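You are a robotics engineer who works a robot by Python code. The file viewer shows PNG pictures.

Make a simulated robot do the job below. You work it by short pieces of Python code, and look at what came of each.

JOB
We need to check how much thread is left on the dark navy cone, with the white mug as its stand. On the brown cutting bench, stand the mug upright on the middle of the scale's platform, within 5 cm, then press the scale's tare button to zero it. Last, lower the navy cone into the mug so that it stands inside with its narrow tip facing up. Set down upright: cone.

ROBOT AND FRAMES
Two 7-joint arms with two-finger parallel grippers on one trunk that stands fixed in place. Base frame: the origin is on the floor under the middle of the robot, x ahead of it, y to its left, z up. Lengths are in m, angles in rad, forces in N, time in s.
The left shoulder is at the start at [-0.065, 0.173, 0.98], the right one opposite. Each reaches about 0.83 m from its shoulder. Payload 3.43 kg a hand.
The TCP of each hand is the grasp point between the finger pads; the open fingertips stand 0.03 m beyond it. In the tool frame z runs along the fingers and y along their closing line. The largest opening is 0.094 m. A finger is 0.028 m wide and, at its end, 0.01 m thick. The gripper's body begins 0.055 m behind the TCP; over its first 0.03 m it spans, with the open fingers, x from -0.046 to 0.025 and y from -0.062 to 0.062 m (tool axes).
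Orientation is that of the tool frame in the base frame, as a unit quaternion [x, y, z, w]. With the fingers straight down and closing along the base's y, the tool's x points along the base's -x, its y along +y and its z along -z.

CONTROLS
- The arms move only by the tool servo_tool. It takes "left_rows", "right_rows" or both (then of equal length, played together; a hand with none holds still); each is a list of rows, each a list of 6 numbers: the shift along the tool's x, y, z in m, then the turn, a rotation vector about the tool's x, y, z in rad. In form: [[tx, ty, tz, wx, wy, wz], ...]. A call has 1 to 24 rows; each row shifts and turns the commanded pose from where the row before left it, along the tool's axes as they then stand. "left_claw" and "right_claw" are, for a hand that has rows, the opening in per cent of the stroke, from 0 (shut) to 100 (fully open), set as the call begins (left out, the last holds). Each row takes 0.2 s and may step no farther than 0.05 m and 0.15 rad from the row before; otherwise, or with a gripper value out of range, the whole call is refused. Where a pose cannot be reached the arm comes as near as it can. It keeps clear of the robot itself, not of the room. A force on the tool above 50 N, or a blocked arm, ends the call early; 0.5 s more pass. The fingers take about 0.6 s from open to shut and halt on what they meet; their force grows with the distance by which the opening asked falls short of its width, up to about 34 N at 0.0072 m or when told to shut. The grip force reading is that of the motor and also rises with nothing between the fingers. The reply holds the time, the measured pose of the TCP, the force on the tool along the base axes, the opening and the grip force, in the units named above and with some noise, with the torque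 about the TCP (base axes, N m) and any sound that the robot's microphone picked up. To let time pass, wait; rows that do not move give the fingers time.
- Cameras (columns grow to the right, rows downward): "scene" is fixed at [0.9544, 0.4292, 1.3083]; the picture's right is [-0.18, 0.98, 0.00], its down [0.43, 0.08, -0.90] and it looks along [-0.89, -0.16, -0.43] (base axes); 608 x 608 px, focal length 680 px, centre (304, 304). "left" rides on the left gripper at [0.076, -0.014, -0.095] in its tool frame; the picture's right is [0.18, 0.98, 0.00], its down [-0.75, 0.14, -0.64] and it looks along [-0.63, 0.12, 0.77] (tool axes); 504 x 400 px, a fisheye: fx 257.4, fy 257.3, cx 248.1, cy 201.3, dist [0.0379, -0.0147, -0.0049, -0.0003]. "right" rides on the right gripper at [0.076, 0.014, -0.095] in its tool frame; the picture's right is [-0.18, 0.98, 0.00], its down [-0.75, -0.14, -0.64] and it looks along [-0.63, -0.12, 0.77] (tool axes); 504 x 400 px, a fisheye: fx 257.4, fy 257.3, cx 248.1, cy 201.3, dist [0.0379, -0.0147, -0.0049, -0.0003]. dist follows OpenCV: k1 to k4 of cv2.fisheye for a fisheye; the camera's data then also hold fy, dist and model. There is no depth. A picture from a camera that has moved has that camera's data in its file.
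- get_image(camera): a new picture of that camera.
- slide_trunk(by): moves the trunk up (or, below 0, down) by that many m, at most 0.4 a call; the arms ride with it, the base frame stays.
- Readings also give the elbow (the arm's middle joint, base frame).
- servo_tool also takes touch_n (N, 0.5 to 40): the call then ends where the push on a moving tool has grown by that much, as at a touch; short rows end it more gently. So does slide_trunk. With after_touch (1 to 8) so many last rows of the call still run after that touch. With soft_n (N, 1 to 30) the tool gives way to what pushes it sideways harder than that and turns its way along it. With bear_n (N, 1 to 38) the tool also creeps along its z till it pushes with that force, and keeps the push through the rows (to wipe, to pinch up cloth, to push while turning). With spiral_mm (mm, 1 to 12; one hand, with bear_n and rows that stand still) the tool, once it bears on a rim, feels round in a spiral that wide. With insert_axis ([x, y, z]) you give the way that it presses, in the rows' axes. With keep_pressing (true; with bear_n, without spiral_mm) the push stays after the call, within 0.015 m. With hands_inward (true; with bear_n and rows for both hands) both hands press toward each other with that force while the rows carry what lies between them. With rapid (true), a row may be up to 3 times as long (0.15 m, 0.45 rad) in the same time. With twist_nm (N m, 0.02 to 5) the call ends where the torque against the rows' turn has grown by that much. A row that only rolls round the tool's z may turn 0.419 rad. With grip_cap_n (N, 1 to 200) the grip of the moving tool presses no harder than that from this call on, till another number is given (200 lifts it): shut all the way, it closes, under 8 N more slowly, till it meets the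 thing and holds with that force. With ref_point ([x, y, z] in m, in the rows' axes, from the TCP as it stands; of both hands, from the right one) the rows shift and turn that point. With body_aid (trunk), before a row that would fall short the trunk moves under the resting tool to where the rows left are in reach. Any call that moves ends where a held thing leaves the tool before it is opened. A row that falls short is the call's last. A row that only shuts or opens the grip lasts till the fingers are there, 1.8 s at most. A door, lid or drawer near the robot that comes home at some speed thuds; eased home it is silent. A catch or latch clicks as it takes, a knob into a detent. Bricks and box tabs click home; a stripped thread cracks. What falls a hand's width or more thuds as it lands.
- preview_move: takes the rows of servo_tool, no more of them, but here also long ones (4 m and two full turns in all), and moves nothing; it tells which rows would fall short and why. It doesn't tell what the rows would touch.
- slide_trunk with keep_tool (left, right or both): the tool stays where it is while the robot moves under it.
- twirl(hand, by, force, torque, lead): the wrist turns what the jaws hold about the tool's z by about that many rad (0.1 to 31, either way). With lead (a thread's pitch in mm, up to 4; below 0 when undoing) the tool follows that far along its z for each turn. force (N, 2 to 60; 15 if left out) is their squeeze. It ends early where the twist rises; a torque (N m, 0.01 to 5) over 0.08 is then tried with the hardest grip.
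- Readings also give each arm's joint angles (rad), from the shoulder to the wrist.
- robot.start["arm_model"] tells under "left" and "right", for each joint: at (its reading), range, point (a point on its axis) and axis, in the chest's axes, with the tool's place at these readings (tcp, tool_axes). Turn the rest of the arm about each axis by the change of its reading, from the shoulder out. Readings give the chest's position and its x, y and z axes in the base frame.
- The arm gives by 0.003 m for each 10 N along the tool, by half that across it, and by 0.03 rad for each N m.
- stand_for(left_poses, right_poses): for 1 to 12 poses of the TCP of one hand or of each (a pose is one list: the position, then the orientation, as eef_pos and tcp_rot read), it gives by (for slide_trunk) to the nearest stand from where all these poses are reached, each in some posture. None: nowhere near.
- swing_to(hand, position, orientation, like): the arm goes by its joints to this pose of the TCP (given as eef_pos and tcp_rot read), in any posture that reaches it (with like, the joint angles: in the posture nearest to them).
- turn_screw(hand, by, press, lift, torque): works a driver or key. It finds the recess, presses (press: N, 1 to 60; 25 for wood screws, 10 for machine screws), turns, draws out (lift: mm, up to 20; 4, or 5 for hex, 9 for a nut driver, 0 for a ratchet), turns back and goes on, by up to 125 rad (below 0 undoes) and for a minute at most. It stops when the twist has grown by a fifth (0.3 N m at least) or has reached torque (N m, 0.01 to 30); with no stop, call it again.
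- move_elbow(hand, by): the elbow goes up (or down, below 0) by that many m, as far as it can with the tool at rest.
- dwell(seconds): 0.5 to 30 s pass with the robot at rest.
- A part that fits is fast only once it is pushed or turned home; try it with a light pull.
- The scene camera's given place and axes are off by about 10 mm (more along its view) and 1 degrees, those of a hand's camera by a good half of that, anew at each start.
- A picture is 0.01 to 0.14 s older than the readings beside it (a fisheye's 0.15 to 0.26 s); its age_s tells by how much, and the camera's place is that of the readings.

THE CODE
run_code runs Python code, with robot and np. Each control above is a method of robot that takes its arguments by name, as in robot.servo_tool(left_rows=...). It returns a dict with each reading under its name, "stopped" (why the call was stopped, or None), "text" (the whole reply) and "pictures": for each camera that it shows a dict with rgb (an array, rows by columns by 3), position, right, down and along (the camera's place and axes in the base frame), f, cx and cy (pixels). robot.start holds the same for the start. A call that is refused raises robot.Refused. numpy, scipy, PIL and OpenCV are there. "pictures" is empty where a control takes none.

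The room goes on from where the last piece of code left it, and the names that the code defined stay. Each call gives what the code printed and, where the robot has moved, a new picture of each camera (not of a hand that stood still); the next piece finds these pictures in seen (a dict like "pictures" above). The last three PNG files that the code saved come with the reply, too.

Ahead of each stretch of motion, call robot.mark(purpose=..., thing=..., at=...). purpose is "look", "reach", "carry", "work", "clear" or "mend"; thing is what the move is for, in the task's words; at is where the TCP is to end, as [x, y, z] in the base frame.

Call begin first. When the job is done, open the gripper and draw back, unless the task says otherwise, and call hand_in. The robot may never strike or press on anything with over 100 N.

Request:
begin()

```text
The code runs in /workdir/runs/start0.
t: 0.0
left_eef_pos: [0.2951, 0.3129, 1.138]
left_tcp_rot: [0.0, 1.0, 0.0, -0.001]
left_contact_force: [0.0, 0.6, -0.2]
left_wrist_torque: [-0.02, 0.01, -0.02]
left_finger_gap: 0.0943
left_gripper_force: 0.1
left_joint angles: [0.051, -0.044, 0.086, 1.344, -0.349, 1.677, -0.058]
left_elbow: [0.0014, 0.2815, 1.2792]
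right_eef_pos: [0.2929, 0.0495, 1.1565]
right_tcp_rot: [0.0, 1.0, 0.0, 0.0]
right_contact_force: [0.2, 0.6, -0.1]
right_wrist_torque: [-0.01, 0.0, -0.02]
right_finger_gap: 0.0942
right_gripper_force: 0.1
right_joint angles: [-0.766, 0.44, 0.195, 1.075, -0.428, 1.81, 0.857]
right_elbow: [0.0998, -0.1544, 1.2585]
trunk travel left (down, up): [-0.259, 0.077]
chest position: [-0.0964, -0.0, 0.9849]
chest axes: [[0.9874, 0.0004, -0.1584], [-0.0004, 1.0, 0.0], [0.1584, 0.0001, 0.9874]]
at 0 s; pictures: scene, right, left
```

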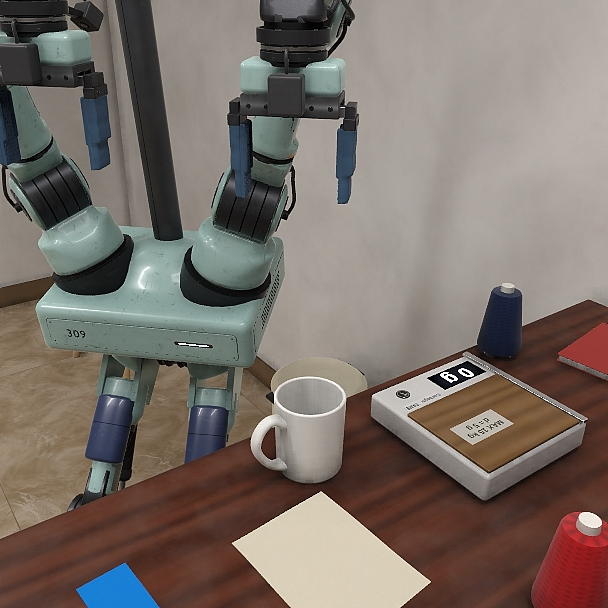

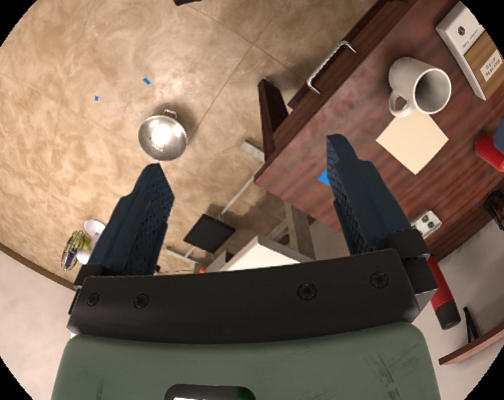

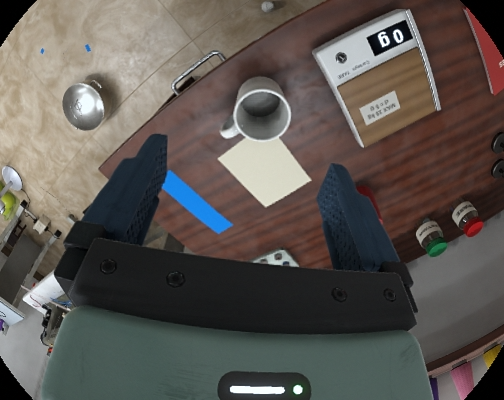

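```python
import numpy as np, cv2
from PIL import Image
S=robot.start
print(S.keys())
for k,p in S['pictures'].items():
    print(k,{a:(b if a!='rgb' else b.shape) for a,b in p.items()})
print(S['arm_model'])
P0={k:v for k,v in S['pictures'].items()}
def crop(p,box,s,name):
    im=Image.fromarray(p['rgb']).crop(box); im=im.resize((im.width*s,im.height*s),Image.BICUBIC); im.save(name)
crop(P0['scene'],(230,260,608,540),3,'a.png')
crop(P0['left'],(200,0,504,220),4,'b.png')
crop(P0['right'],(350,0,504,190),5,'c.png')
```

```text
dict_keys(['stopped', 'text', 't', 'left_eef_pos', 'left_tcp_rot', 'left_contact_force', 'left_wrist_torque', 'left_finger_gap', 'left_gripper_force', 'left_joint angles', 'left_elbow', 'right_eef_pos', 'right_tcp_rot', 'right_contact_force', 'right_wrist_torque', 'right_finger_gap', 'right_gripper_force', 'right_joint angles', 'right_elbow', 'trunk travel left (down, up)', 'chest position', 'chest axes', 'pictures', 'arm_model'])
scene {'position': array([0.9544, 0.4292, 1.3083]), 'right': array([-0.1751,  0.9846,  0.    ]), 'down': array([ 0.427 ,  0.0759, -0.9011]), 'along': array([-0.8871, -0.1577, -0.4337]), 'f': 679.8, 'cx': 304.0, 'cy': 304.0, 'age_s': 0.027, 'rgb': (608, 608, 3)}
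right {'position': array([0.216 , 0.0644, 1.2513]), 'right': array([0.1835, 0.983 , 0.0015]), 'down': array([ 0.7538, -0.1417,  0.6417]), 'along': array([ 0.631 , -0.1166, -0.767 ]), 'f': 257.4, 'cx': 248.1, 'cy': 201.3, 'fy': 257.3, 'dist': array([ 0.0379, -0.0147, -0.0049, -0.0003]), 'model': 'fisheye', 'age_s': 0.188, 'rgb': (400, 504, 3)}
left {'position': array([0.2189, 0.2983, 1.2322]), 'right': array([-1.842e-01,  9.829e-01, -7.000e-04]), 'down': array([0.7546, 0.1419, 0.6407]), 'along': array([ 0.6298,  0.1174, -0.7678]), 'f': 257.4, 'cx': 248.1, 'cy': 201.3, 'fy': 257.3, 'dist': array([ 0.0379, -0.0147, -0.0049, -0.0003]), 'model': 'fisheye', 'age_s': 0.173, 'rgb': (400, 504, 3)}
{'left': {'at': [0.05044, -0.04311, 0.08587, 1.3446, -0.34959, 1.67709, -0.05812], 'range': [[-2.25147, 2.25147], [-1.46608, 2.05949], [-2.56563, 2.56563], [0.03491, 2.56563], [-2.86234, 2.86234], [-2.00713, 2.00713], [-3.00197, 3.00197]], 'point': [[0.03, 0.1192, -0.1485], [0.03, 0.1734, 0.0], [0.0258, 0.2064, 0.0908], [0.0516, 0.2826, 0.3047], [0.1339, 0.3, 0.3617], [0.3288, 0.3118, 0.4147], [0.3399, 0.3118, 0.3456]], 'axis': [[0.0, 0.3429, 0.9394], [-0.0504, 0.9382, -0.3425], [0.043, -0.3405, -0.9393], [0.0354, 0.94, -0.3392], [-0.9634, -0.0582, -0.2619], [-0.0578, 0.9983, -0.0093], [-0.1584, 0.0, 0.9874]], 'slides': [False, False, False, False, False, False, False], 'tcp': [0.3613, 0.3118, 0.2123], 'tool_axes': [[-0.9874, -0.0004, -0.1584], [-0.0004, 1.0, -0.0001], [0.1584, 0.0, -0.9874]]}, 'right': {'at': [-0.7662, 0.44052, 0.19565, 1.07512, -0.42743, 1.80991, 0.85748], 'range': [[-2.25147, 2.25147], [-1.46608, 2.05949], [-2.56563, 2.56563], [0.03491, 2.56563], [-2.86234, 2.86234], [-2.00713, 2.00713], [-3.00197, 3.00197]], 'point': [[0.03, -0.1192, -0.1485], [0.03, -0.1734, 0.0],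 [0.0597, -0.1766, 0.092], [0.1469, -0.1536, 0.3019], [0.2042, -0.0991, 0.3657], [0.3236, 0.0496, 0.4334], [0.3347, 0.0496, 0.3643]], 'axis': [[0.0, 0.3429, -0.9394], [-0.6935, 0.6768, 0.2471], [0.3072, -0.0324, 0.9511], [-0.8069, 0.521, 0.2784], [0.5899, 0.7348, 0.3347], [-0.7468, 0.6541, -0.1199], [0.1586, 0.0001, -0.9874]], 'slides': [False, False, False, False, False, False, False], 'tcp': [0.3561, 0.0497, 0.231], 'tool_axes': [[-0.9874, -0.0003, -0.1586], [-0.0003, 1.0, 0.0], [0.1586, 0.0001, -0.9874]]}}
at 0 s; pictures: a.png, b.png, c.png
```

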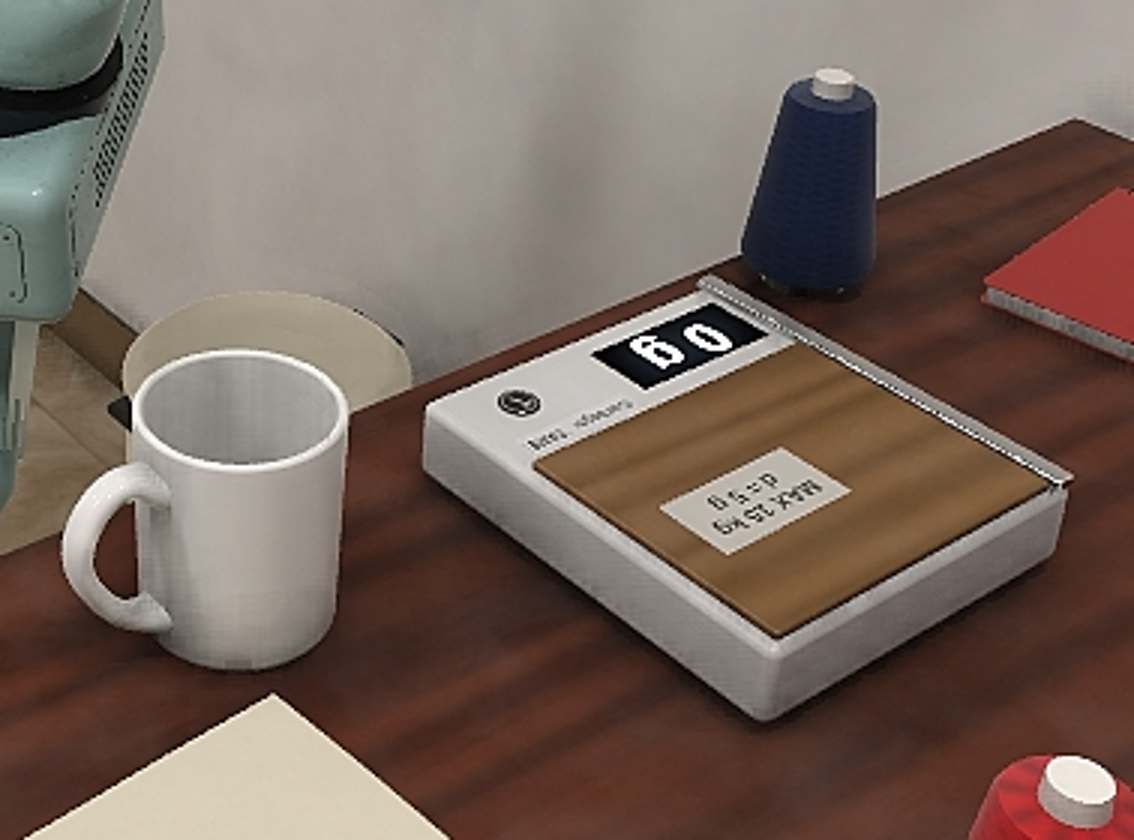

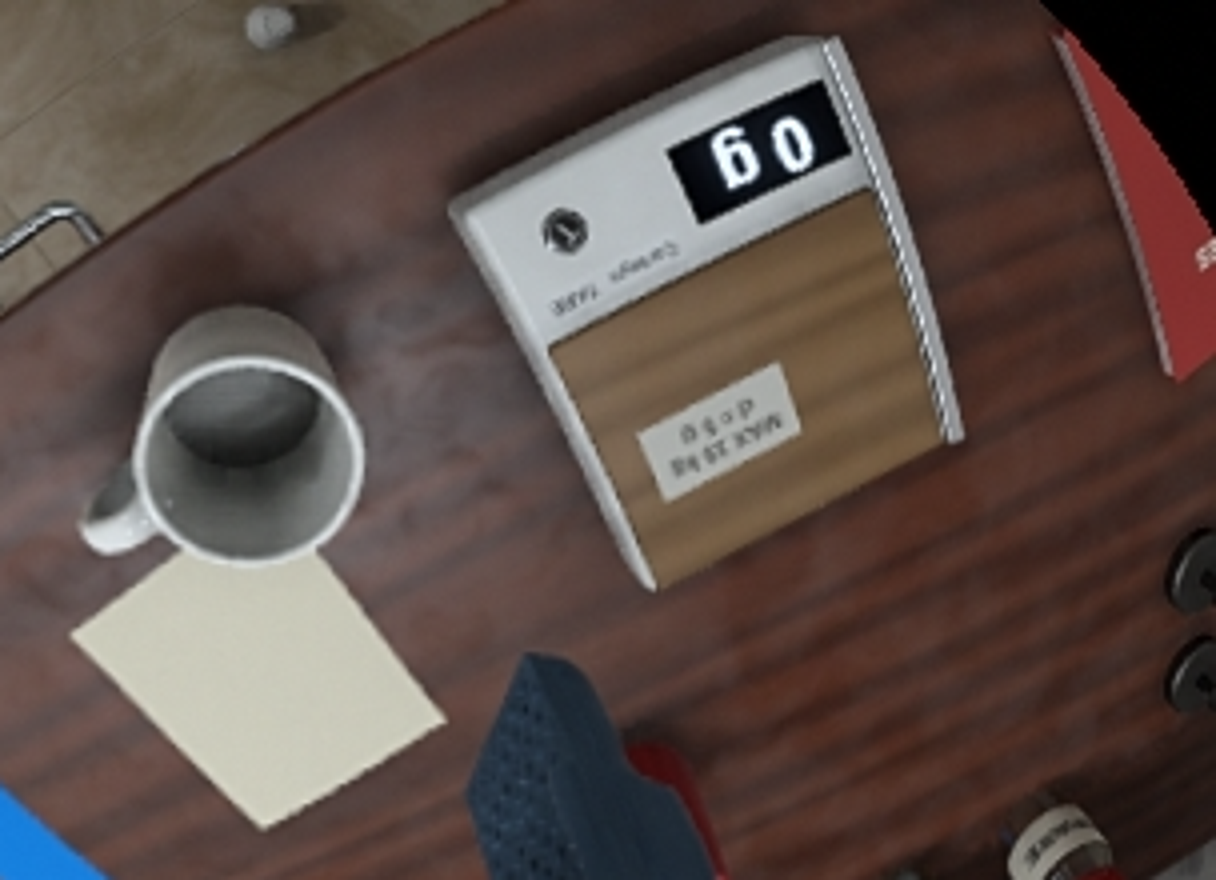

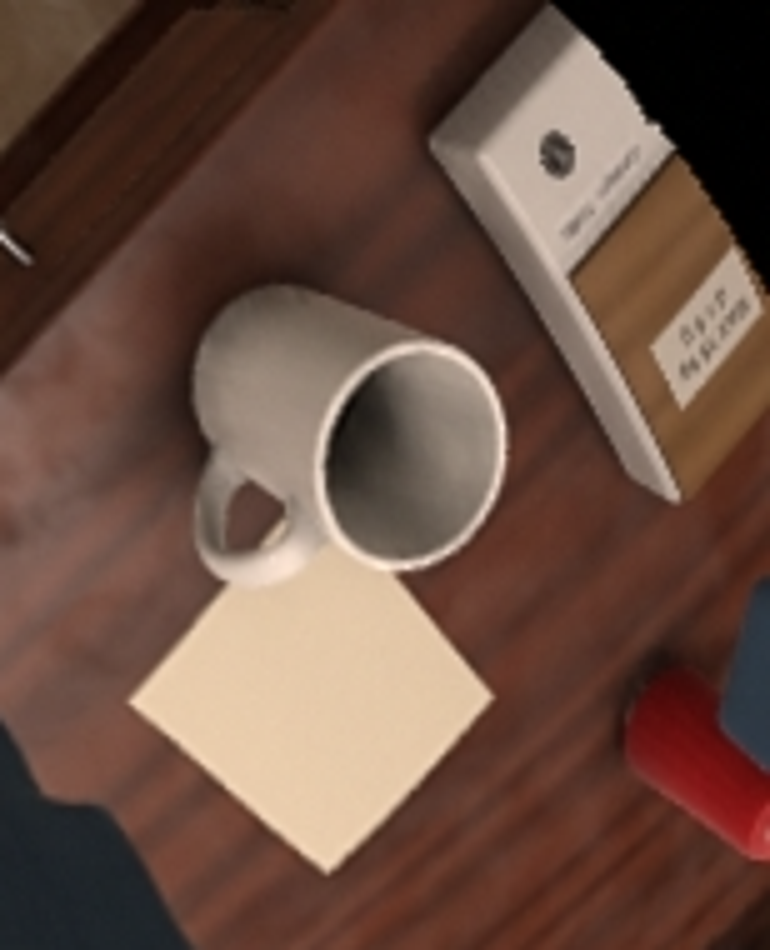

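```python
from scipy.spatial.transform import Rotation as R
def ray(p,u,v):
    x=(u-p['cx'])/p['f']; y=(v-p['cy'])/p.get('fy',p['f'])
    if p.get('model')=='fisheye':
        td=np.hypot(x,y); k=p['dist']; th=td
        for _ in range(20):
            f=th*(1+k[0]*th**2+k[1]*th**4+k[2]*th**6+k[3]*th**8)-td
            df=1+3*k[0]*th**2+5*k[1]*th**4+7*k[2]*th**6+9*k[3]*th**8
            th-=f/df
        s=np.sin(th)/max(td,1e-9); d=np.array([x*s,y*s,np.cos(th)])
    else: d=np.array([x,y,1.])
    w=d[0]*np.array(p['right'])+d[1]*np.array(p['down'])+d[2]*np.array(p['along'])
    return np.array(p['position']),w/np.linalg.norm(w)
def proj(p,X):
    X=np.atleast_2d(X)-p['position']
    x=X@p['right'];y=X@p['down'];z=X@p['along']
    if p.get('model')=='fisheye':
        r=np.hypot(x,y);th=np.arctan2(r,z);k=p['dist']
        td=th*(1+k[0]*th**2+k[1]*th**4+k[2]*th**6+k[3]*th**8)
        return np.c_[p['cx']+p['f']*td*x/r,p['cy']+p['fy']*td*y/r]
    return np.c_[p['cx']+p['f']*x/z,p['cy']+p['f']*y/z]
def tri(obs):
    A=np.zeros((3,3));b=np.zeros(3);rs=[ray(*o) for o in obs]
    for o,d in rs:
        M=np.eye(3)-np.outer(d,d);A+=M;b+=M@o
    X=np.linalg.solve(A,b)
    return X,[round(float(np.linalg.norm(np.cross(X-o,d))),4) for o,d in rs]
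def onz(p,u,v,z):
    o,d=ray(p,u,v);return o+d*(z-o[2])/d[2]
np.set_printoptions(precision=4,suppress=True)
sc=lambda x,y:(P0['scene'],230+x/3-.5,260+y/3-.5)
lf=lambda x,y:(P0['left'],200+x/4-.5,y/4-.5)
rt=lambda x,y:(P0['right'],350+x/5-.5,y/5-.5)
F={'paperL':[(P0['scene'],232,543.5),lf(71,635),rt(129,701)],
'paperR':[(P0['scene'],431,581),lf(446,720),rt(495,697)],
'paperB':[lf(263,830),rt(328,875)],
'button':[sc(519,402),lf(565,230),rt(557,153)],
'plat_nr':[sc(533,462),lf(551,346),rt(571,273)],
'plat_fr':[sc(779,635),lf(658,590),rt(681,499)],
'plat_nl':[sc(800,344),lf(870,190)],
'plat_fl':[sc(1048,489),lf(943,442)],
'lab1':[sc(660,508),lf(638,433),rt(650,346)],
'lab2':[sc(727,554),lf(668,502),rt(683,409)],
'lab3':[sc(852,490),lf(802,431)],
'lab4':[sc(781,447),lf(779,362),rt(733,247)],
'disp1':[sc(591,354),lf(668,151)],
'disp2':[sc(642,390),lf(700,224)],
'rim':[sc(240,411),lf(250,462),rt(412,456)],
}
for k,v in F.items():
    print(k,*tri(v), tri(v[1:])[0] if len(v)==3 else '')
```

```text
paperL [0.4727 0.2798 0.8062] [0.008, 0.006, 0.0036] [0.4758 0.2854 0.7989]
paperR [0.4843 0.4725 0.8093] [0.0085, 0.0052, 0.0038] [0.485  0.4786 0.8074]
paperB [0.579  0.4042 0.8021] [0.0014, 0.0014] 
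button [0.2375 0.4323 0.8511] [0.0085, 0.0058, 0.0045] [0.2366 0.4398 0.8469]
plat_nr [0.2819 0.44   0.8531] [0.0089, 0.006, 0.0044] [0.2815 0.4476 0.8493]
plat_fr [0.37   0.5259 0.8522] [0.0075, 0.0056, 0.0031] [0.3716 0.5348 0.8474]
plat_nl [0.1797 0.5456 0.8555] [0.0064, 0.0064] 
plat_fl [0.2642 0.6323 0.8526] [0.0074, 0.0074] 
lab1 [0.3055 0.4872 0.8548] [0.0084, 0.0052, 0.0041] [0.3051 0.4936 0.8531]
lab2 [0.3296 0.5111 0.8558] [0.0092, 0.0054, 0.0046] [0.3291 0.5172 0.8554]
lab3 [0.2839 0.5573 0.8552] [0.0065, 0.0065] 
lab4 [0.2582 0.534  0.8568] [0.0087, 0.0054, 0.0043] [0.2574 0.5416 0.8546]
disp1 [0.1988 0.4596 0.8522] [0.007, 0.007] 
disp2 [0.2209 0.4811 0.851 ] [0.0075, 0.0075] 
rim [0.3388 0.3338 0.8987] [0.008, 0.0059, 0.003] [0.3397 0.3403 0.8938]
at 0 s; pictures: none, as the robot has not moved
```

```python
def avg(cam,n=4):
    ps=[robot.get_image(camera=cam)['pictures'][cam] for _ in range(n)]
    p=dict(ps[-1]); p['rgb']=np.mean([q['rgb'] for q in ps],0).round().astype(np.uint8)
    for k in ['position','right','down','along']: p[k]=np.mean([q[k] for q in ps],0)
    return p
PA={c:avg(c) for c in ['scene','left','right']}
for c in PA: print(c,PA[c]['position'],PA[c]['along'])
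crop(PA['scene'],(0,60,380,230),4,'a.png')
crop(PA['scene'],(460,270,550,370),10,'b.png')
crop(PA['left'],(40,100,440,340),3,'c.png')
```

```text
scene [0.9544 0.4292 1.3083] [-0.8871 -0.1577 -0.4337]
left [0.2189 0.2983 1.2322] [ 0.6298  0.1174 -0.7678]
right [0.216  0.0644 1.2513] [ 0.631  -0.1166 -0.767 ]
at 0 s; pictures: a.png, b.png, c.png
```

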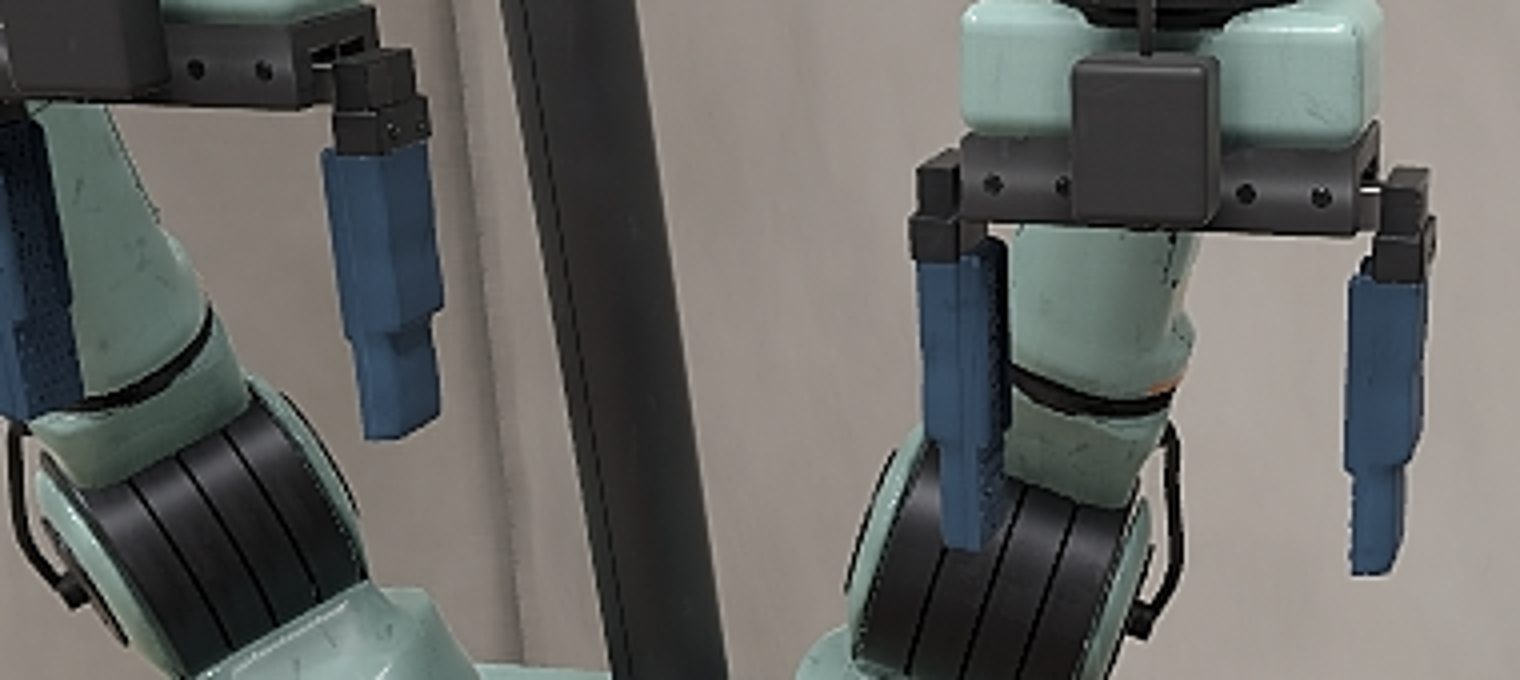

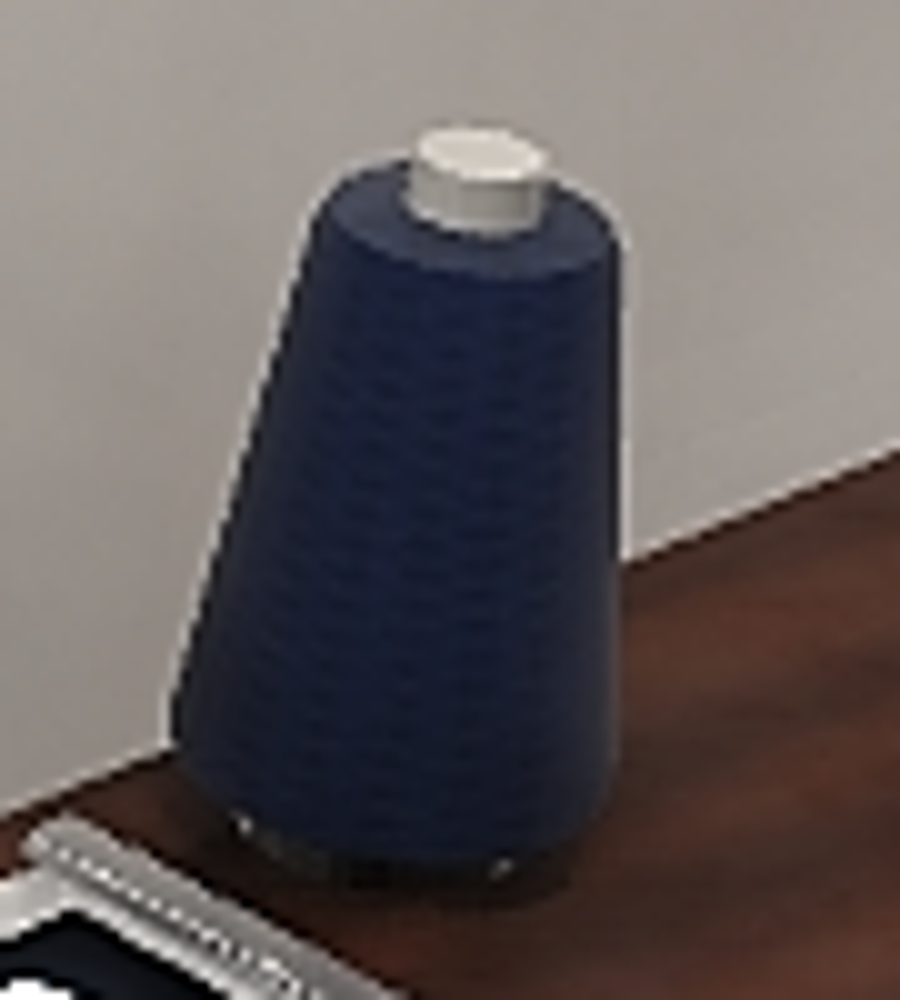

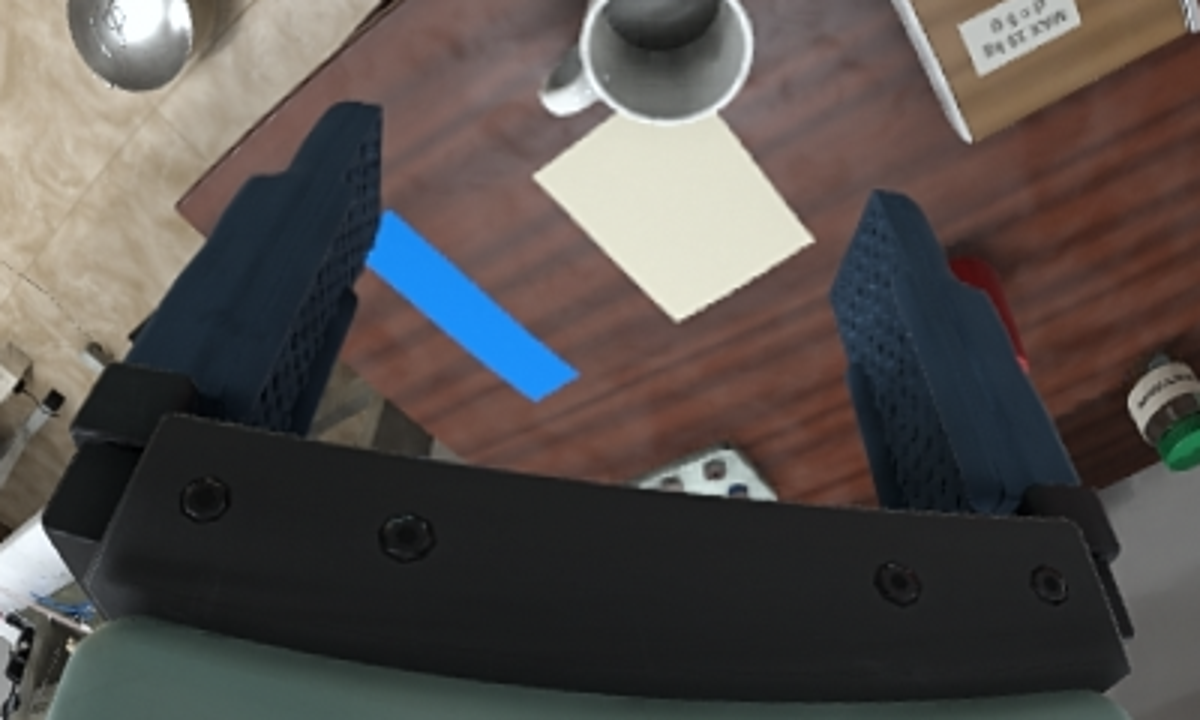

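```python
def tool2base(r,h,pts):
    return np.array(r[h+'_eef_pos'])+R.from_quat(r[h+'_tcp_rot']).apply(pts)
for h in ['left','right']:
  for sy in (-1,1):
    for x in (-.014,.014):
        pts=np.array([[x,sy*.0471,.03],[x,sy*.0571,.03]])
        X=tool2base(S,h,pts)
        print(h,sy,x,'scene',((proj(PA['scene'],X)+.5-[0,60])*4).round().tolist(),'own',(proj(PA[h],X)).round(1).tolist())
def crop2(p,box,s,name,gamma=1):
    im=Image.fromarray((255*(p['rgb']/255.)**gamma).astype(np.uint8)).crop(box); im=im.resize((im.width*s,im.height*s),Image.BICUBIC); im.save(name)
crop2(PA['left'],(120,120,380,230),6,'a.png',.6)
crop2(PA['right'],(120,120,380,230),6,'b.png',.6)
```

```text
left -1 -0.014 scene [[1028.0, 552.0], [989.0, 550.0]] own [[166.8, 174.2], [150.9, 172.0]]
left -1 0.014 scene [[1053.0, 520.0], [1016.0, 519.0]] own [[167.2, 131.7], [149.6, 129.6]]
left 1 -0.014 scene [[1400.0, 571.0], [1440.0, 573.0]] own [[317.8, 196.9], [331.9, 199.1]]
left 1 0.014 scene [[1413.0, 539.0], [1452.0, 541.0]] own [[333.9, 159.7], [349.0, 162.9]]
right -1 -0.014 scene [[60.0, 431.0], [25.0, 429.0]] own [[178.3, 196.9], [164.3, 199.2]]
right -1 0.014 scene [[116.0, 405.0], [83.0, 404.0]] own [[162.3, 160.0], [147.3, 163.2]]
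right 1 -0.014 scene [[393.0, 447.0], [429.0, 448.0]] own [[328.4, 174.4], [344.2, 172.2]]
right 1 0.014 scene [[439.0, 420.0], [474.0, 422.0]] own [[327.9, 132.2], [345.4, 130.1]]
at 0 s; pictures: a.png, b.png
```

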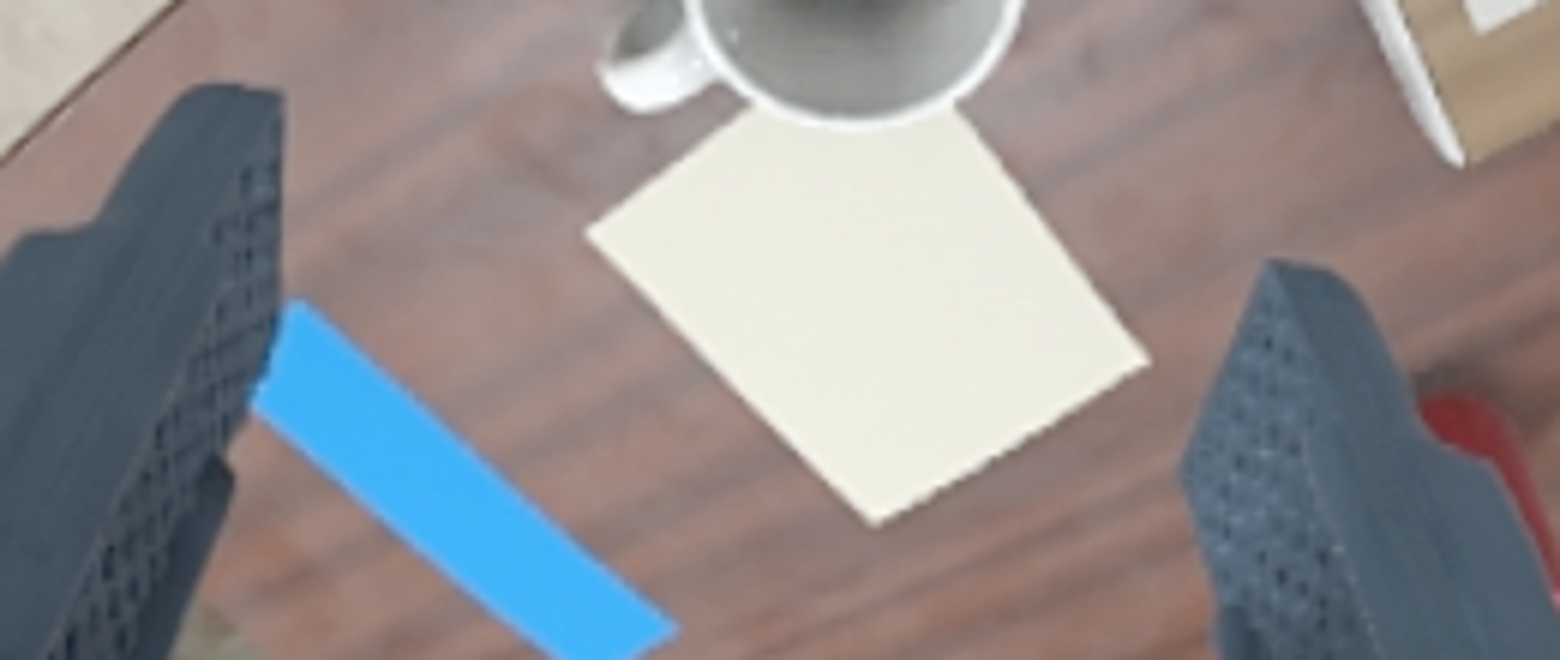

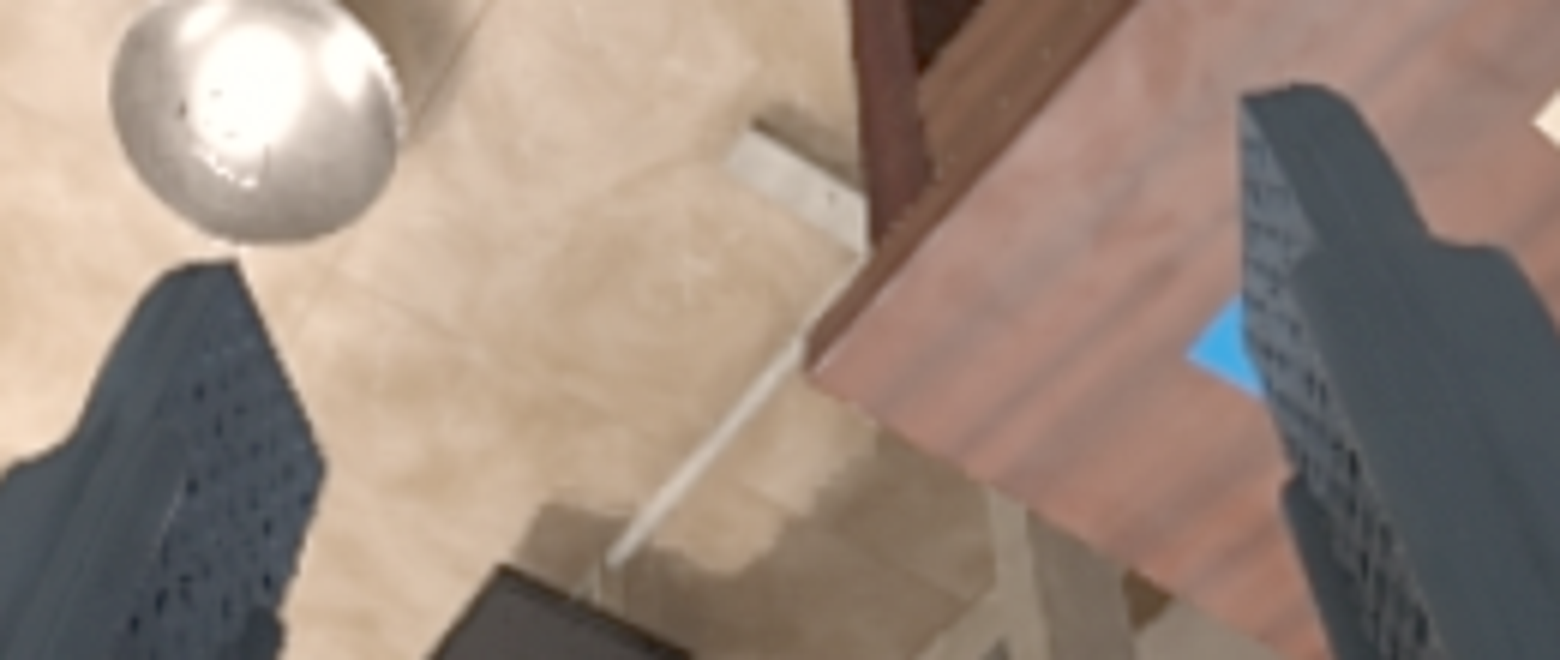

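```python
from scipy.optimize import least_squares
for D in (P0,PA):
    for c in D: D[c]['name']=c
CAMS=['scene','left','right']
def corr(p,c):
    M=np.array([p['right'],p['down'],p['along']]).T
    U,_,Vt=np.linalg.svd(M);M=U@Vt
    M2=M@R.from_rotvec(c[3:]).as_matrix()
    q=dict(p);q['position']=p['position']+M@c[:3];q['right'],q['down'],q['along']=M2.T
    return q
s4=lambda x,y:(P0['scene'],x/4-.5,60+y/4-.5)
l6=lambda x,y:(P0['left'],120+x/6-.5,120+y/6-.5)
r6=lambda x,y:(P0['right'],120+x/6-.5,120+y/6-.5)
# known: (obs, reading, hand, sx, sy, halfgap)
K=[(s4(979,551),S,'left',-1,-1),(s4(1353,574),S,'left',-1,1),(s4(364,438),S,'right',-1,1),
(l6(283,92),S,'left',1,-1),(l6(1270,259),S,'left',1,1),(l6(1180,468),S,'left',-1,1),
(r6(236,260),S,'right',1,-1),(r6(326,467),S,'right',-1,-1),(r6(1241,95),S,'right',1,1)]
F['corner']=[(P0['left'],40+177/3-.5,100+207/3-.5),r6(812,377)]
F['tape1']=[(P0['scene'],76,588.5),r6(1186,354)]
F['tape2']=[(P0['scene'],125,562),l6(299,297)]
F['dot1']=[(P0['left'],87.5,47.5),(P0['right'],146.3,80.7)]
F['dot2']=[(P0['left'],42,50.7),(P0['right'],96,98)]
groups={'bench':['paperL','paperR','paperB','corner','tape1','tape2'],'plat':['plat_nr','plat_fr','plat_nl','plat_fl','lab1','lab2','lab3','lab4']}
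def BA(verbose=True):
    names=list(F)
    x0=np.r_[np.zeros(18),.013,.805,.853,np.concatenate([tri(F[n])[0] for n in names])]
    def res(x,det=False):
        C={c:x[6*i:6*i+6] for i,c in enumerate(CAMS)};r=[];cache={}
        def cp(p):
            if id(p) not in cache: cache[id(p)]=corr(p,C[p['name']])
            return cache[id(p)]
        r+=list(C['scene']/np.array([.007,.007,.012,.012,.012,.012]))
        for c in CAMS[1:]: r+=list(C[c]/np.array([.003,.003,.004,.007,.007,.007]))
        r.append((x[18]-.0135)/.001)
        for (p,u,v),rd,h,sx,sy in K:
            X=tool2base(rd,h,[sx*x[18],sy*rd[h+'_finger_gap']/2,.03]);e=proj(cp(p),X)[0]-[u,v];r+=list(e/1.)
            if det: print('K',p['name'],h,e.round(1))
        Xs={n:x[21+3*i:24+3*i] for i,n in enumerate(names)}
        for n in names:
            es=[proj(cp(p),Xs[n])[0]-[u,v] for p,u,v in F[n]]
            for e in es: r+=list(e/.6)
            if det: print(n,Xs[n],np.round(es,1).tolist())
        for n in groups['bench']: r.append((Xs[n][2]-x[19])/.0007)
        for n in groups['plat']: r.append((Xs[n][2]-x[20])/.0007)
        for n in ['dot1','dot2']: r.append(Xs[n][2]/.003)
        return (C,Xs) if det is not False else np.array(r)
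    s=least_squares(res,x0,loss='soft_l1',x_scale=.01)
    C,Xs=res(s.x,True if verbose else None);print(C,s.x[18:21]);return C,Xs
C,Xs=BA()
```

```text
K scene left [ 1.7 -0.6]
K scene left [-0.6 -0.7]
K scene right [-0.7  0.4]
K left left [0.6 0.4]
K left left [-0.1 -0. ]
K left left [ 0.  -0.2]
K right right [-0.1 -0.2]
K right right [0.5 0.2]
K right right [-0.3 -0.3]
paperL [0.4747 0.2848 0.7993] [[0.1, -0.1], [-0.1, -0.0], [-0.0, 0.2]]
paperR [0.4874 0.482  0.7998] [[0.0, 0.1], [0.2, -0.1], [-0.5, -0.3]]
paperB [0.5796 0.405  0.7995] [[0.1, 0.1], [-0.2, -0.1]]
button [0.2358 0.4419 0.8419] [[-0.2, 0.1], [0.2, -0.2], [0.2, 0.1]]
plat_nr [0.2814 0.4493 0.845 ] [[0.0, -0.5], [-0.1, 0.0], [0.2, 0.3]]
plat_fr [0.3715 0.5377 0.8448] [[-0.4, -0.1], [0.4, 0.1], [0.9, 0.5]]
plat_nl [0.173  0.5609 0.8456] [[-0.2, 0.2], [0.3, 0.0]]
plat_fl [0.2616 0.6488 0.8449] [[0.1, -0.9], [-0.4, 0.4]]
lab1 [0.3053 0.4981 0.8457] [[-0.1, 0.2], [0.2, 0.0], [-0.0, -0.1]]
lab2 [0.3301 0.5224 0.8461] [[0.3, 0.2], [-0.2, -0.2], [-0.5, -0.1]]
lab3 [0.2807 0.572  0.8459] [[-0.1, 0.4], [0.2, -0.3]]
lab4 [0.2566 0.547  0.8463] [[0.1, 0.5], [-0.1, -0.2], [-0.1, -0.3]]
disp1 [0.193  0.4715 0.8427] [[0.0, -0.0], [-0.0, -0.0]]
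disp2 [0.2159 0.4934 0.8417] [[0.3, -0.1], [-0.4, -0.0]]
rim [0.3388 0.3401 0.8927] [[0.1, 0.1], [-0.2, 0.1], [0.2, -0.2]]
corner [0.5403 0.0218 0.7993] [[-0.4, 0.1], [0.3, -0.1]]
tape1 [0.5542 0.1569 0.7993] [[-0.0, -0.1], [0.1, 0.2]]
tape2 [0.5165 0.1891 0.7994] [[0.1, 0.0], [-0.3, 0.1]]
dot1 [ 0.3943 -0.4817  0.0001] [[0.2, -0.1], [-0.1, 0.1]]
dot2 [ 0.3921 -0.8003  0.0001] [[0.1, -0.1], [-0.1, 0.1]]
{'scene': array([ 0.0049, -0.0014, -0.0132, -0.0049,  0.0109, -0.0067]), 'left': array([ 0.001 ,  0.0001, -0.0025,  0.005 , -0.0015, -0.0015]), 'right': array([ 0.0019, -0.0022,  0.0017, -0.0069, -0.0001, -0.0031])} [0.0132 0.7994 0.8455]
at 0 s; pictures: none, as the robot has not moved
```

```python
cp=lambda p:corr(p,C[p['name']])
def circ(c,r,n=90):
    a=np.linspace(0,2*np.pi,n);return np.c_[c[0]+r*np.cos(a),c[1]+r*np.sin(a),np.full(n,c[2])]
def over(p,box,s,curves,name,gamma=1):
    im=Image.fromarray((255*(p['rgb']/255.)**gamma).astype(np.uint8)).crop(box); im=np.array(im.resize((im.width*s,im.height*s),Image.BICUBIC))
    for cv in curves:
        uv=(proj(cp(p),cv)+.5-box[:2])*s
        for q in uv: cv2.circle(im,(int(round(q[0])),int(round(q[1]))),1,(0,255,0),-1)
    Image.fromarray(im).save(name)
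ps=cp(PA['scene']);pl=cp(PA['left'])
s10=lambda x,y:(460+x/10-.5,270+y/10-.5)
# cone
for z in (.806,.81):
    a=onz(ps,*s10(172,725),z);b=onz(ps,*s10(619,765),z);c=onz(ps,*s10(420,858),z);print(a,b,c,(a+b)/2,np.linalg.norm(a-b))
cc=(a+b)/2
def atxy(p,uv,xy):
    o,d=ray(p,*uv);t=((xy[:2]-o[:2])@d[:2])/(d[:2]@d[:2]);return o+t*d
for n,uv in dict(top=(481,155),tl=(413,150),tr=(549,160),sh=(470,218),shl=(320,205),shr=(621,233)).items(): print(n,atxy(ps,s10(*uv),cc))
pts=[onz(pl,*lf(*q)[1:],.8927) for q in [(134,462),(365,462),(250,356),(250,568),(95,540),(80,522),(112,554)]];print(np.array(pts))
m=np.array([.3388,.3401])
mc=[circ([*m,.8927],.04),circ([*m,.8927],.036),circ([*m,.80],.04)]
over(PA['scene'],(240,360,370,500),7,mc,'a.png')
over(PA['left'],(210,65,305,155),9,mc,'b.png')
over(PA['scene'],(460,270,550,370),10,[circ([*cc[:2],.81],.03),circ([*cc[:2],.892],.02),circ([*cc[:2],.902],.009),circ([*cc[:2],.80],.02)],'c.png',.55)
```

```text
[0.0147 0.5498 0.806 ] [0.0148 0.6166 0.806 ] [0.0495 0.584  0.806 ] [0.0148 0.5832 0.806 ] 0.06679613688473193
[0.0222 0.5489 0.81  ] [0.0222 0.6152 0.81  ] [0.0567 0.5828 0.81  ] [0.0222 0.582  0.81  ] 0.06627155228158248
top [0.0221 0.5812 0.9085]
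tl [0.0207 0.5718 0.9079]
tr [0.0236 0.5906 0.9092]
sh [0.0221 0.5811 0.8984]
shl [0.0193 0.56   0.8974]
shr [0.0257 0.602  0.8995]
[[0.3461 0.3009 0.8927]
 [0.3303 0.3796 0.8927]
 [0.3013 0.3324 0.8927]
 [0.3791 0.3491 0.8927]
 [0.3783 0.2917 0.8927]
 [0.3721 0.2854 0.8927]
 [0.3828 0.2986 0.8927]]
at 0 s; pictures: a.png, b.png, c.png
```

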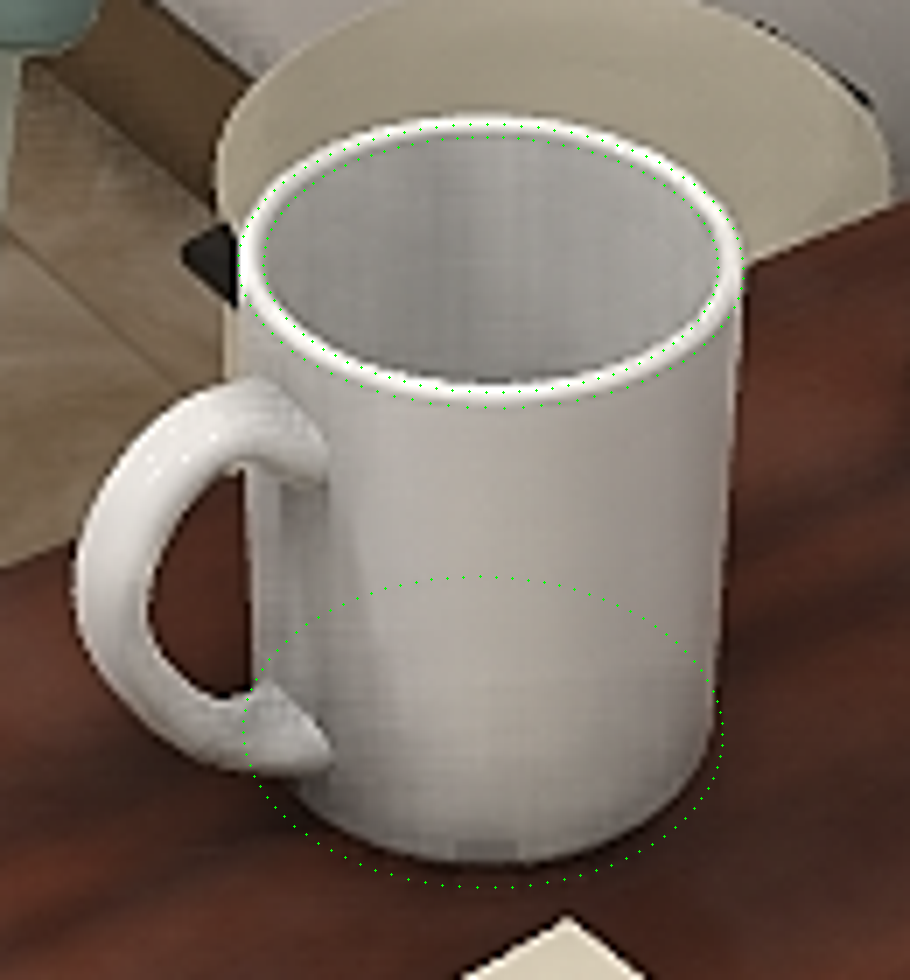

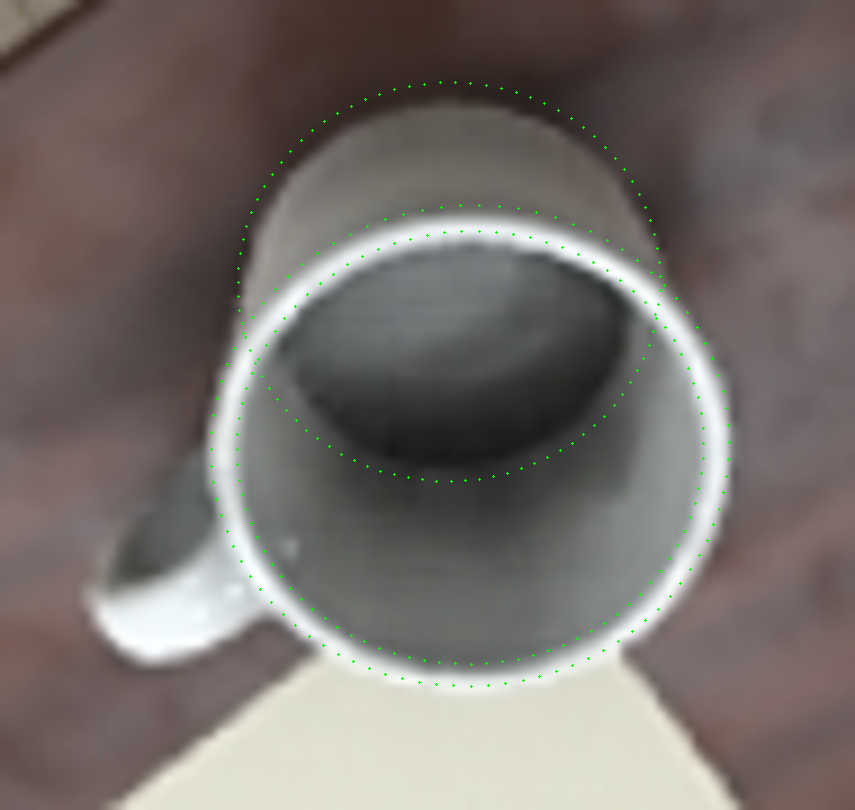

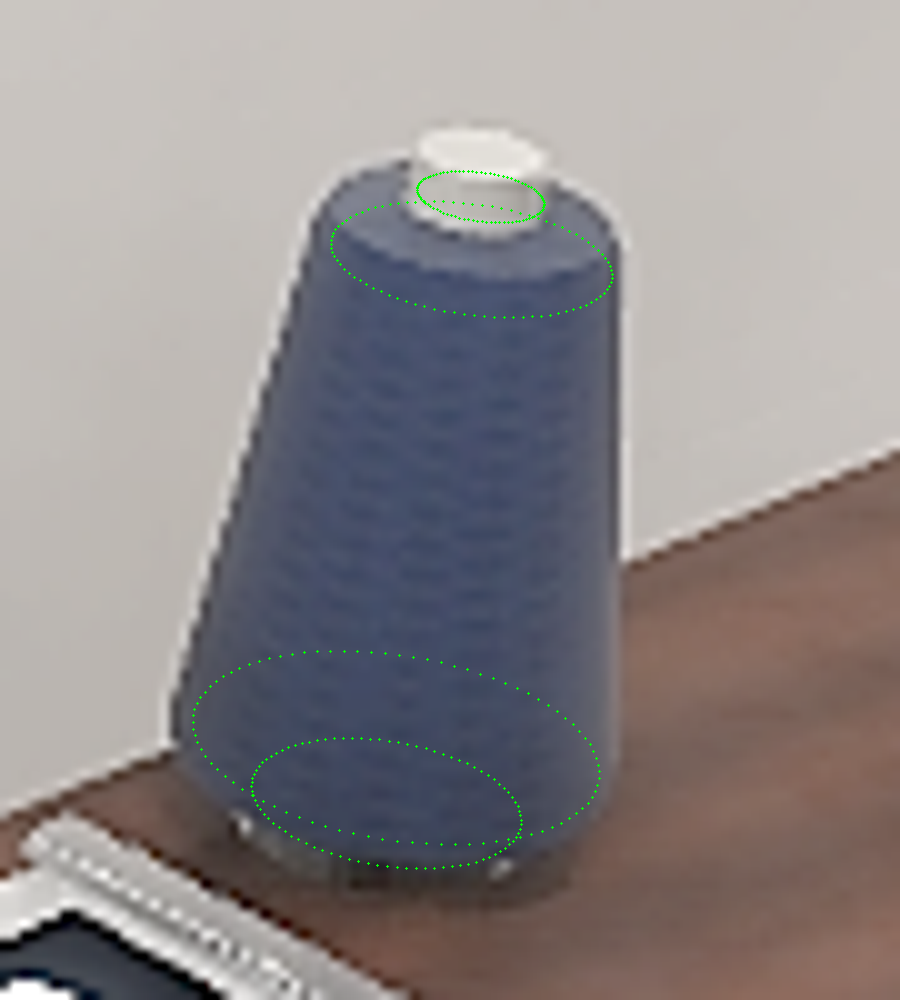

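```python
def Q(yaw): return R.from_euler('z',yaw,degrees=True)*R.from_quat([0,1,0,0])
last=S
def pose(r=None):
    r=r or last;return np.array(r['left_eef_pos']),R.from_quat(r['left_tcp_rot'])
def mkrows(ps,Rs,p0,R0):
    rows=[]
    for p,Rr in zip(ps,Rs):
        rows.append([*map(float,R0.inv().apply(p-p0)),*map(float,(R0.inv()*Rr).as_rotvec())]);p0,R0=p,Rr
    return rows
def path(way,R1,step=.03,rstep=.1,smooth=3,start=None,rwin=(0,1),n=None):
    p0,R0=start or pose()
    W=np.array([p0,*way],float)
    for _ in range(smooth if len(W)>2 else 0):
        N=[W[0]]
        for i,(a,b) in enumerate(zip(W[:-1],W[1:])):
            if i>0:N.append(.75*a+.25*b)
            if i<len(W)-2:N.append(.25*a+.75*b)
        W=np.array(N+[W[-1]])
    L=np.r_[0,np.cumsum(np.linalg.norm(np.diff(W,axis=0),axis=1))]
    rv=(R0.inv()*R1).as_rotvec()
    n=n or min(24,max(2,int(np.ceil(1.25*max(L[-1]/step,np.linalg.norm(rv)/rstep/(rwin[1]-rwin[0]))))))
    t=np.arange(1,n+1)/n;s=.5*t+.5*(3*t**2-2*t**3)
    ps=np.c_[[np.interp(s*L[-1],L,W[:,i]) for i in range(3)]].T
    Rs=[R0*R.from_rotvec(rv*np.clip((k-rwin[0])/(rwin[1]-rwin[0]),0,1)) for k in s]
    path.ps=ps
    return mkrows(ps,Rs,p0,R0)
def show(r):
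    p,Rr=pose(r);e=(Rr*Q(0).inv()).as_euler('xyz',degrees=True)
    print('t',r['t'],'stop',r['stopped'],'p',p,'rpy',e.round(2),'F',r['left_contact_force'],'T',r['left_wrist_torque'],'gap',r['left_finger_gap'],r['left_gripper_force'])
    for l in r['text'].splitlines():
        if not l.startswith(('left_','right_','t:','chest','trunk')): print('   ',l)
def go(rows,**k):
    global last
    last=robot.servo_tool(left_rows=rows,**k);show(last);return last
PC=np.mean([Xs[k] for k in ['plat_nr','plat_fr','plat_nl','plat_fl']],0);print(PC)
poses=[([.339,.34,.88],-10),([.272,.549,.925],25),([.272,.549,1.1],50),([.236,.442,.868],65),([.022,.582,.92],65),([.022,.582,1.09],65)]
print(robot.stand_for(left_poses=[[*p,*map(float,Q(y).as_quat())] for p,y in poses])['text'])
p0,R0=pose()
seq=[([.339,.34,.96],-10),([.339,.34,.88],-10),([.339,.34,.96],-10),([.272,.549,.96],25),([.272,.549,.925],25),([.272,.549,1.0],25),([.236,.442,.98],65),([.236,.442,.868],65),([.2,.45,1.0],65),([.022,.582,1.0],65),([.022,.582,.92],65),([.022,.582,1.09],65),([.272,.549,1.09],55),([.272,.549,.97],55)]
print(robot.preview_move(left_rows=mkrows([np.array(p) for p,y in seq],[Q(y) for p,y in seq],p0,R0))['text'])
```

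```text
[0.2719 0.5492 0.8451]
by: None
every row is in reach
at 0 s; pictures: scene
```

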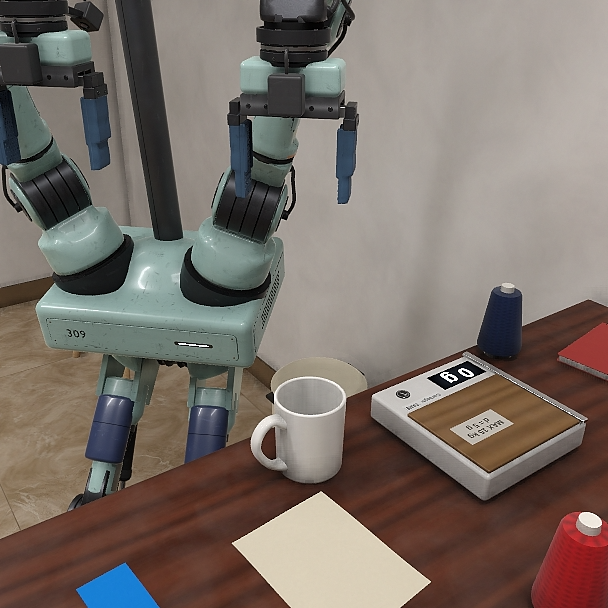

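```python
for p,y in poses: print(p,y,robot.stand_for(left_poses=[[*p,*map(float,Q(y).as_quat())]])['text'])
print(Q(25).as_matrix())
```

```text
[0.339, 0.34, 0.88] -10 by: 0.0
[0.272, 0.549, 0.925] 25 by: 0.0
[0.272, 0.549, 1.1] 50 by: None
[0.236, 0.442, 0.868] 65 by: 0.0
[0.022, 0.582, 0.92] 65 by: 0.0
[0.022, 0.582, 1.09] 65 by: 0.0
[[-0.9063 -0.4226  0.    ]
 [-0.4226  0.9063  0.    ]
 [-0.      0.     -1.    ]]
at 0 s; pictures: scene
```

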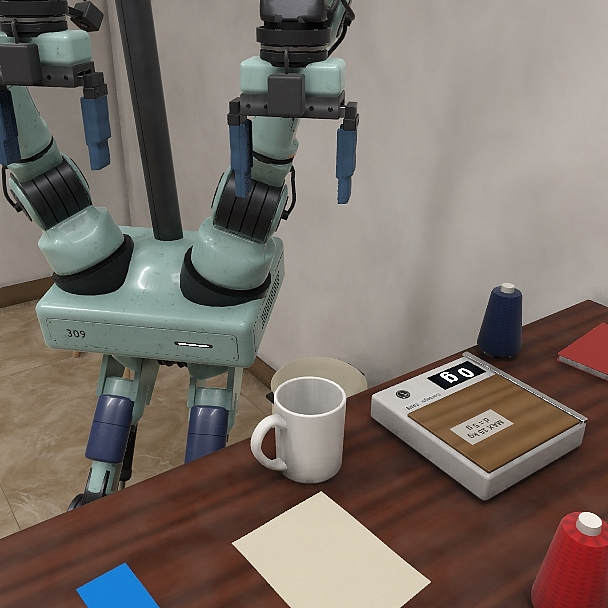

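```python
for xy in ([.272,.549],[.265,.543]):
  for z in (1.06,1.07,1.08,1.09,1.1,1.12):
    s2=seq[:-2]+[([*xy,z],55)]
    print(xy,z,robot.stand_for(left_poses=[[*xy,z,*map(float,Q(55).as_quat())]])['text'],robot.preview_move(left_rows=mkrows([np.array(p) for p,y in s2],[Q(y) for p,y in s2],p0,R0))['text'])
```

```text
[0.272, 0.549] 1.06 by: 0.0 every row is in reach
[0.272, 0.549] 1.07 by: 0.0 every row is in reach
[0.272, 0.549] 1.08 by: 0.0 every row is in reach
[0.272, 0.549] 1.09 by: None every row is in reach
[0.272, 0.549] 1.1 by: None every row is in reach
[0.272, 0.549] 1.12 by: None every row is in reach
[0.265, 0.543] 1.06 by: 0.0 every row is in reach
[0.265, 0.543] 1.07 by: 0.0 every row is in reach
[0.265, 0.543] 1.08 by: 0.0 every row is in reach
[0.265, 0.543] 1.09 by: 0.0 every row is in reach
[0.265, 0.543] 1.1 by: 0.0 every row is in reach
[0.265, 0.543] 1.12 by: None every row is in reach
at 0 s; pictures: scene
```

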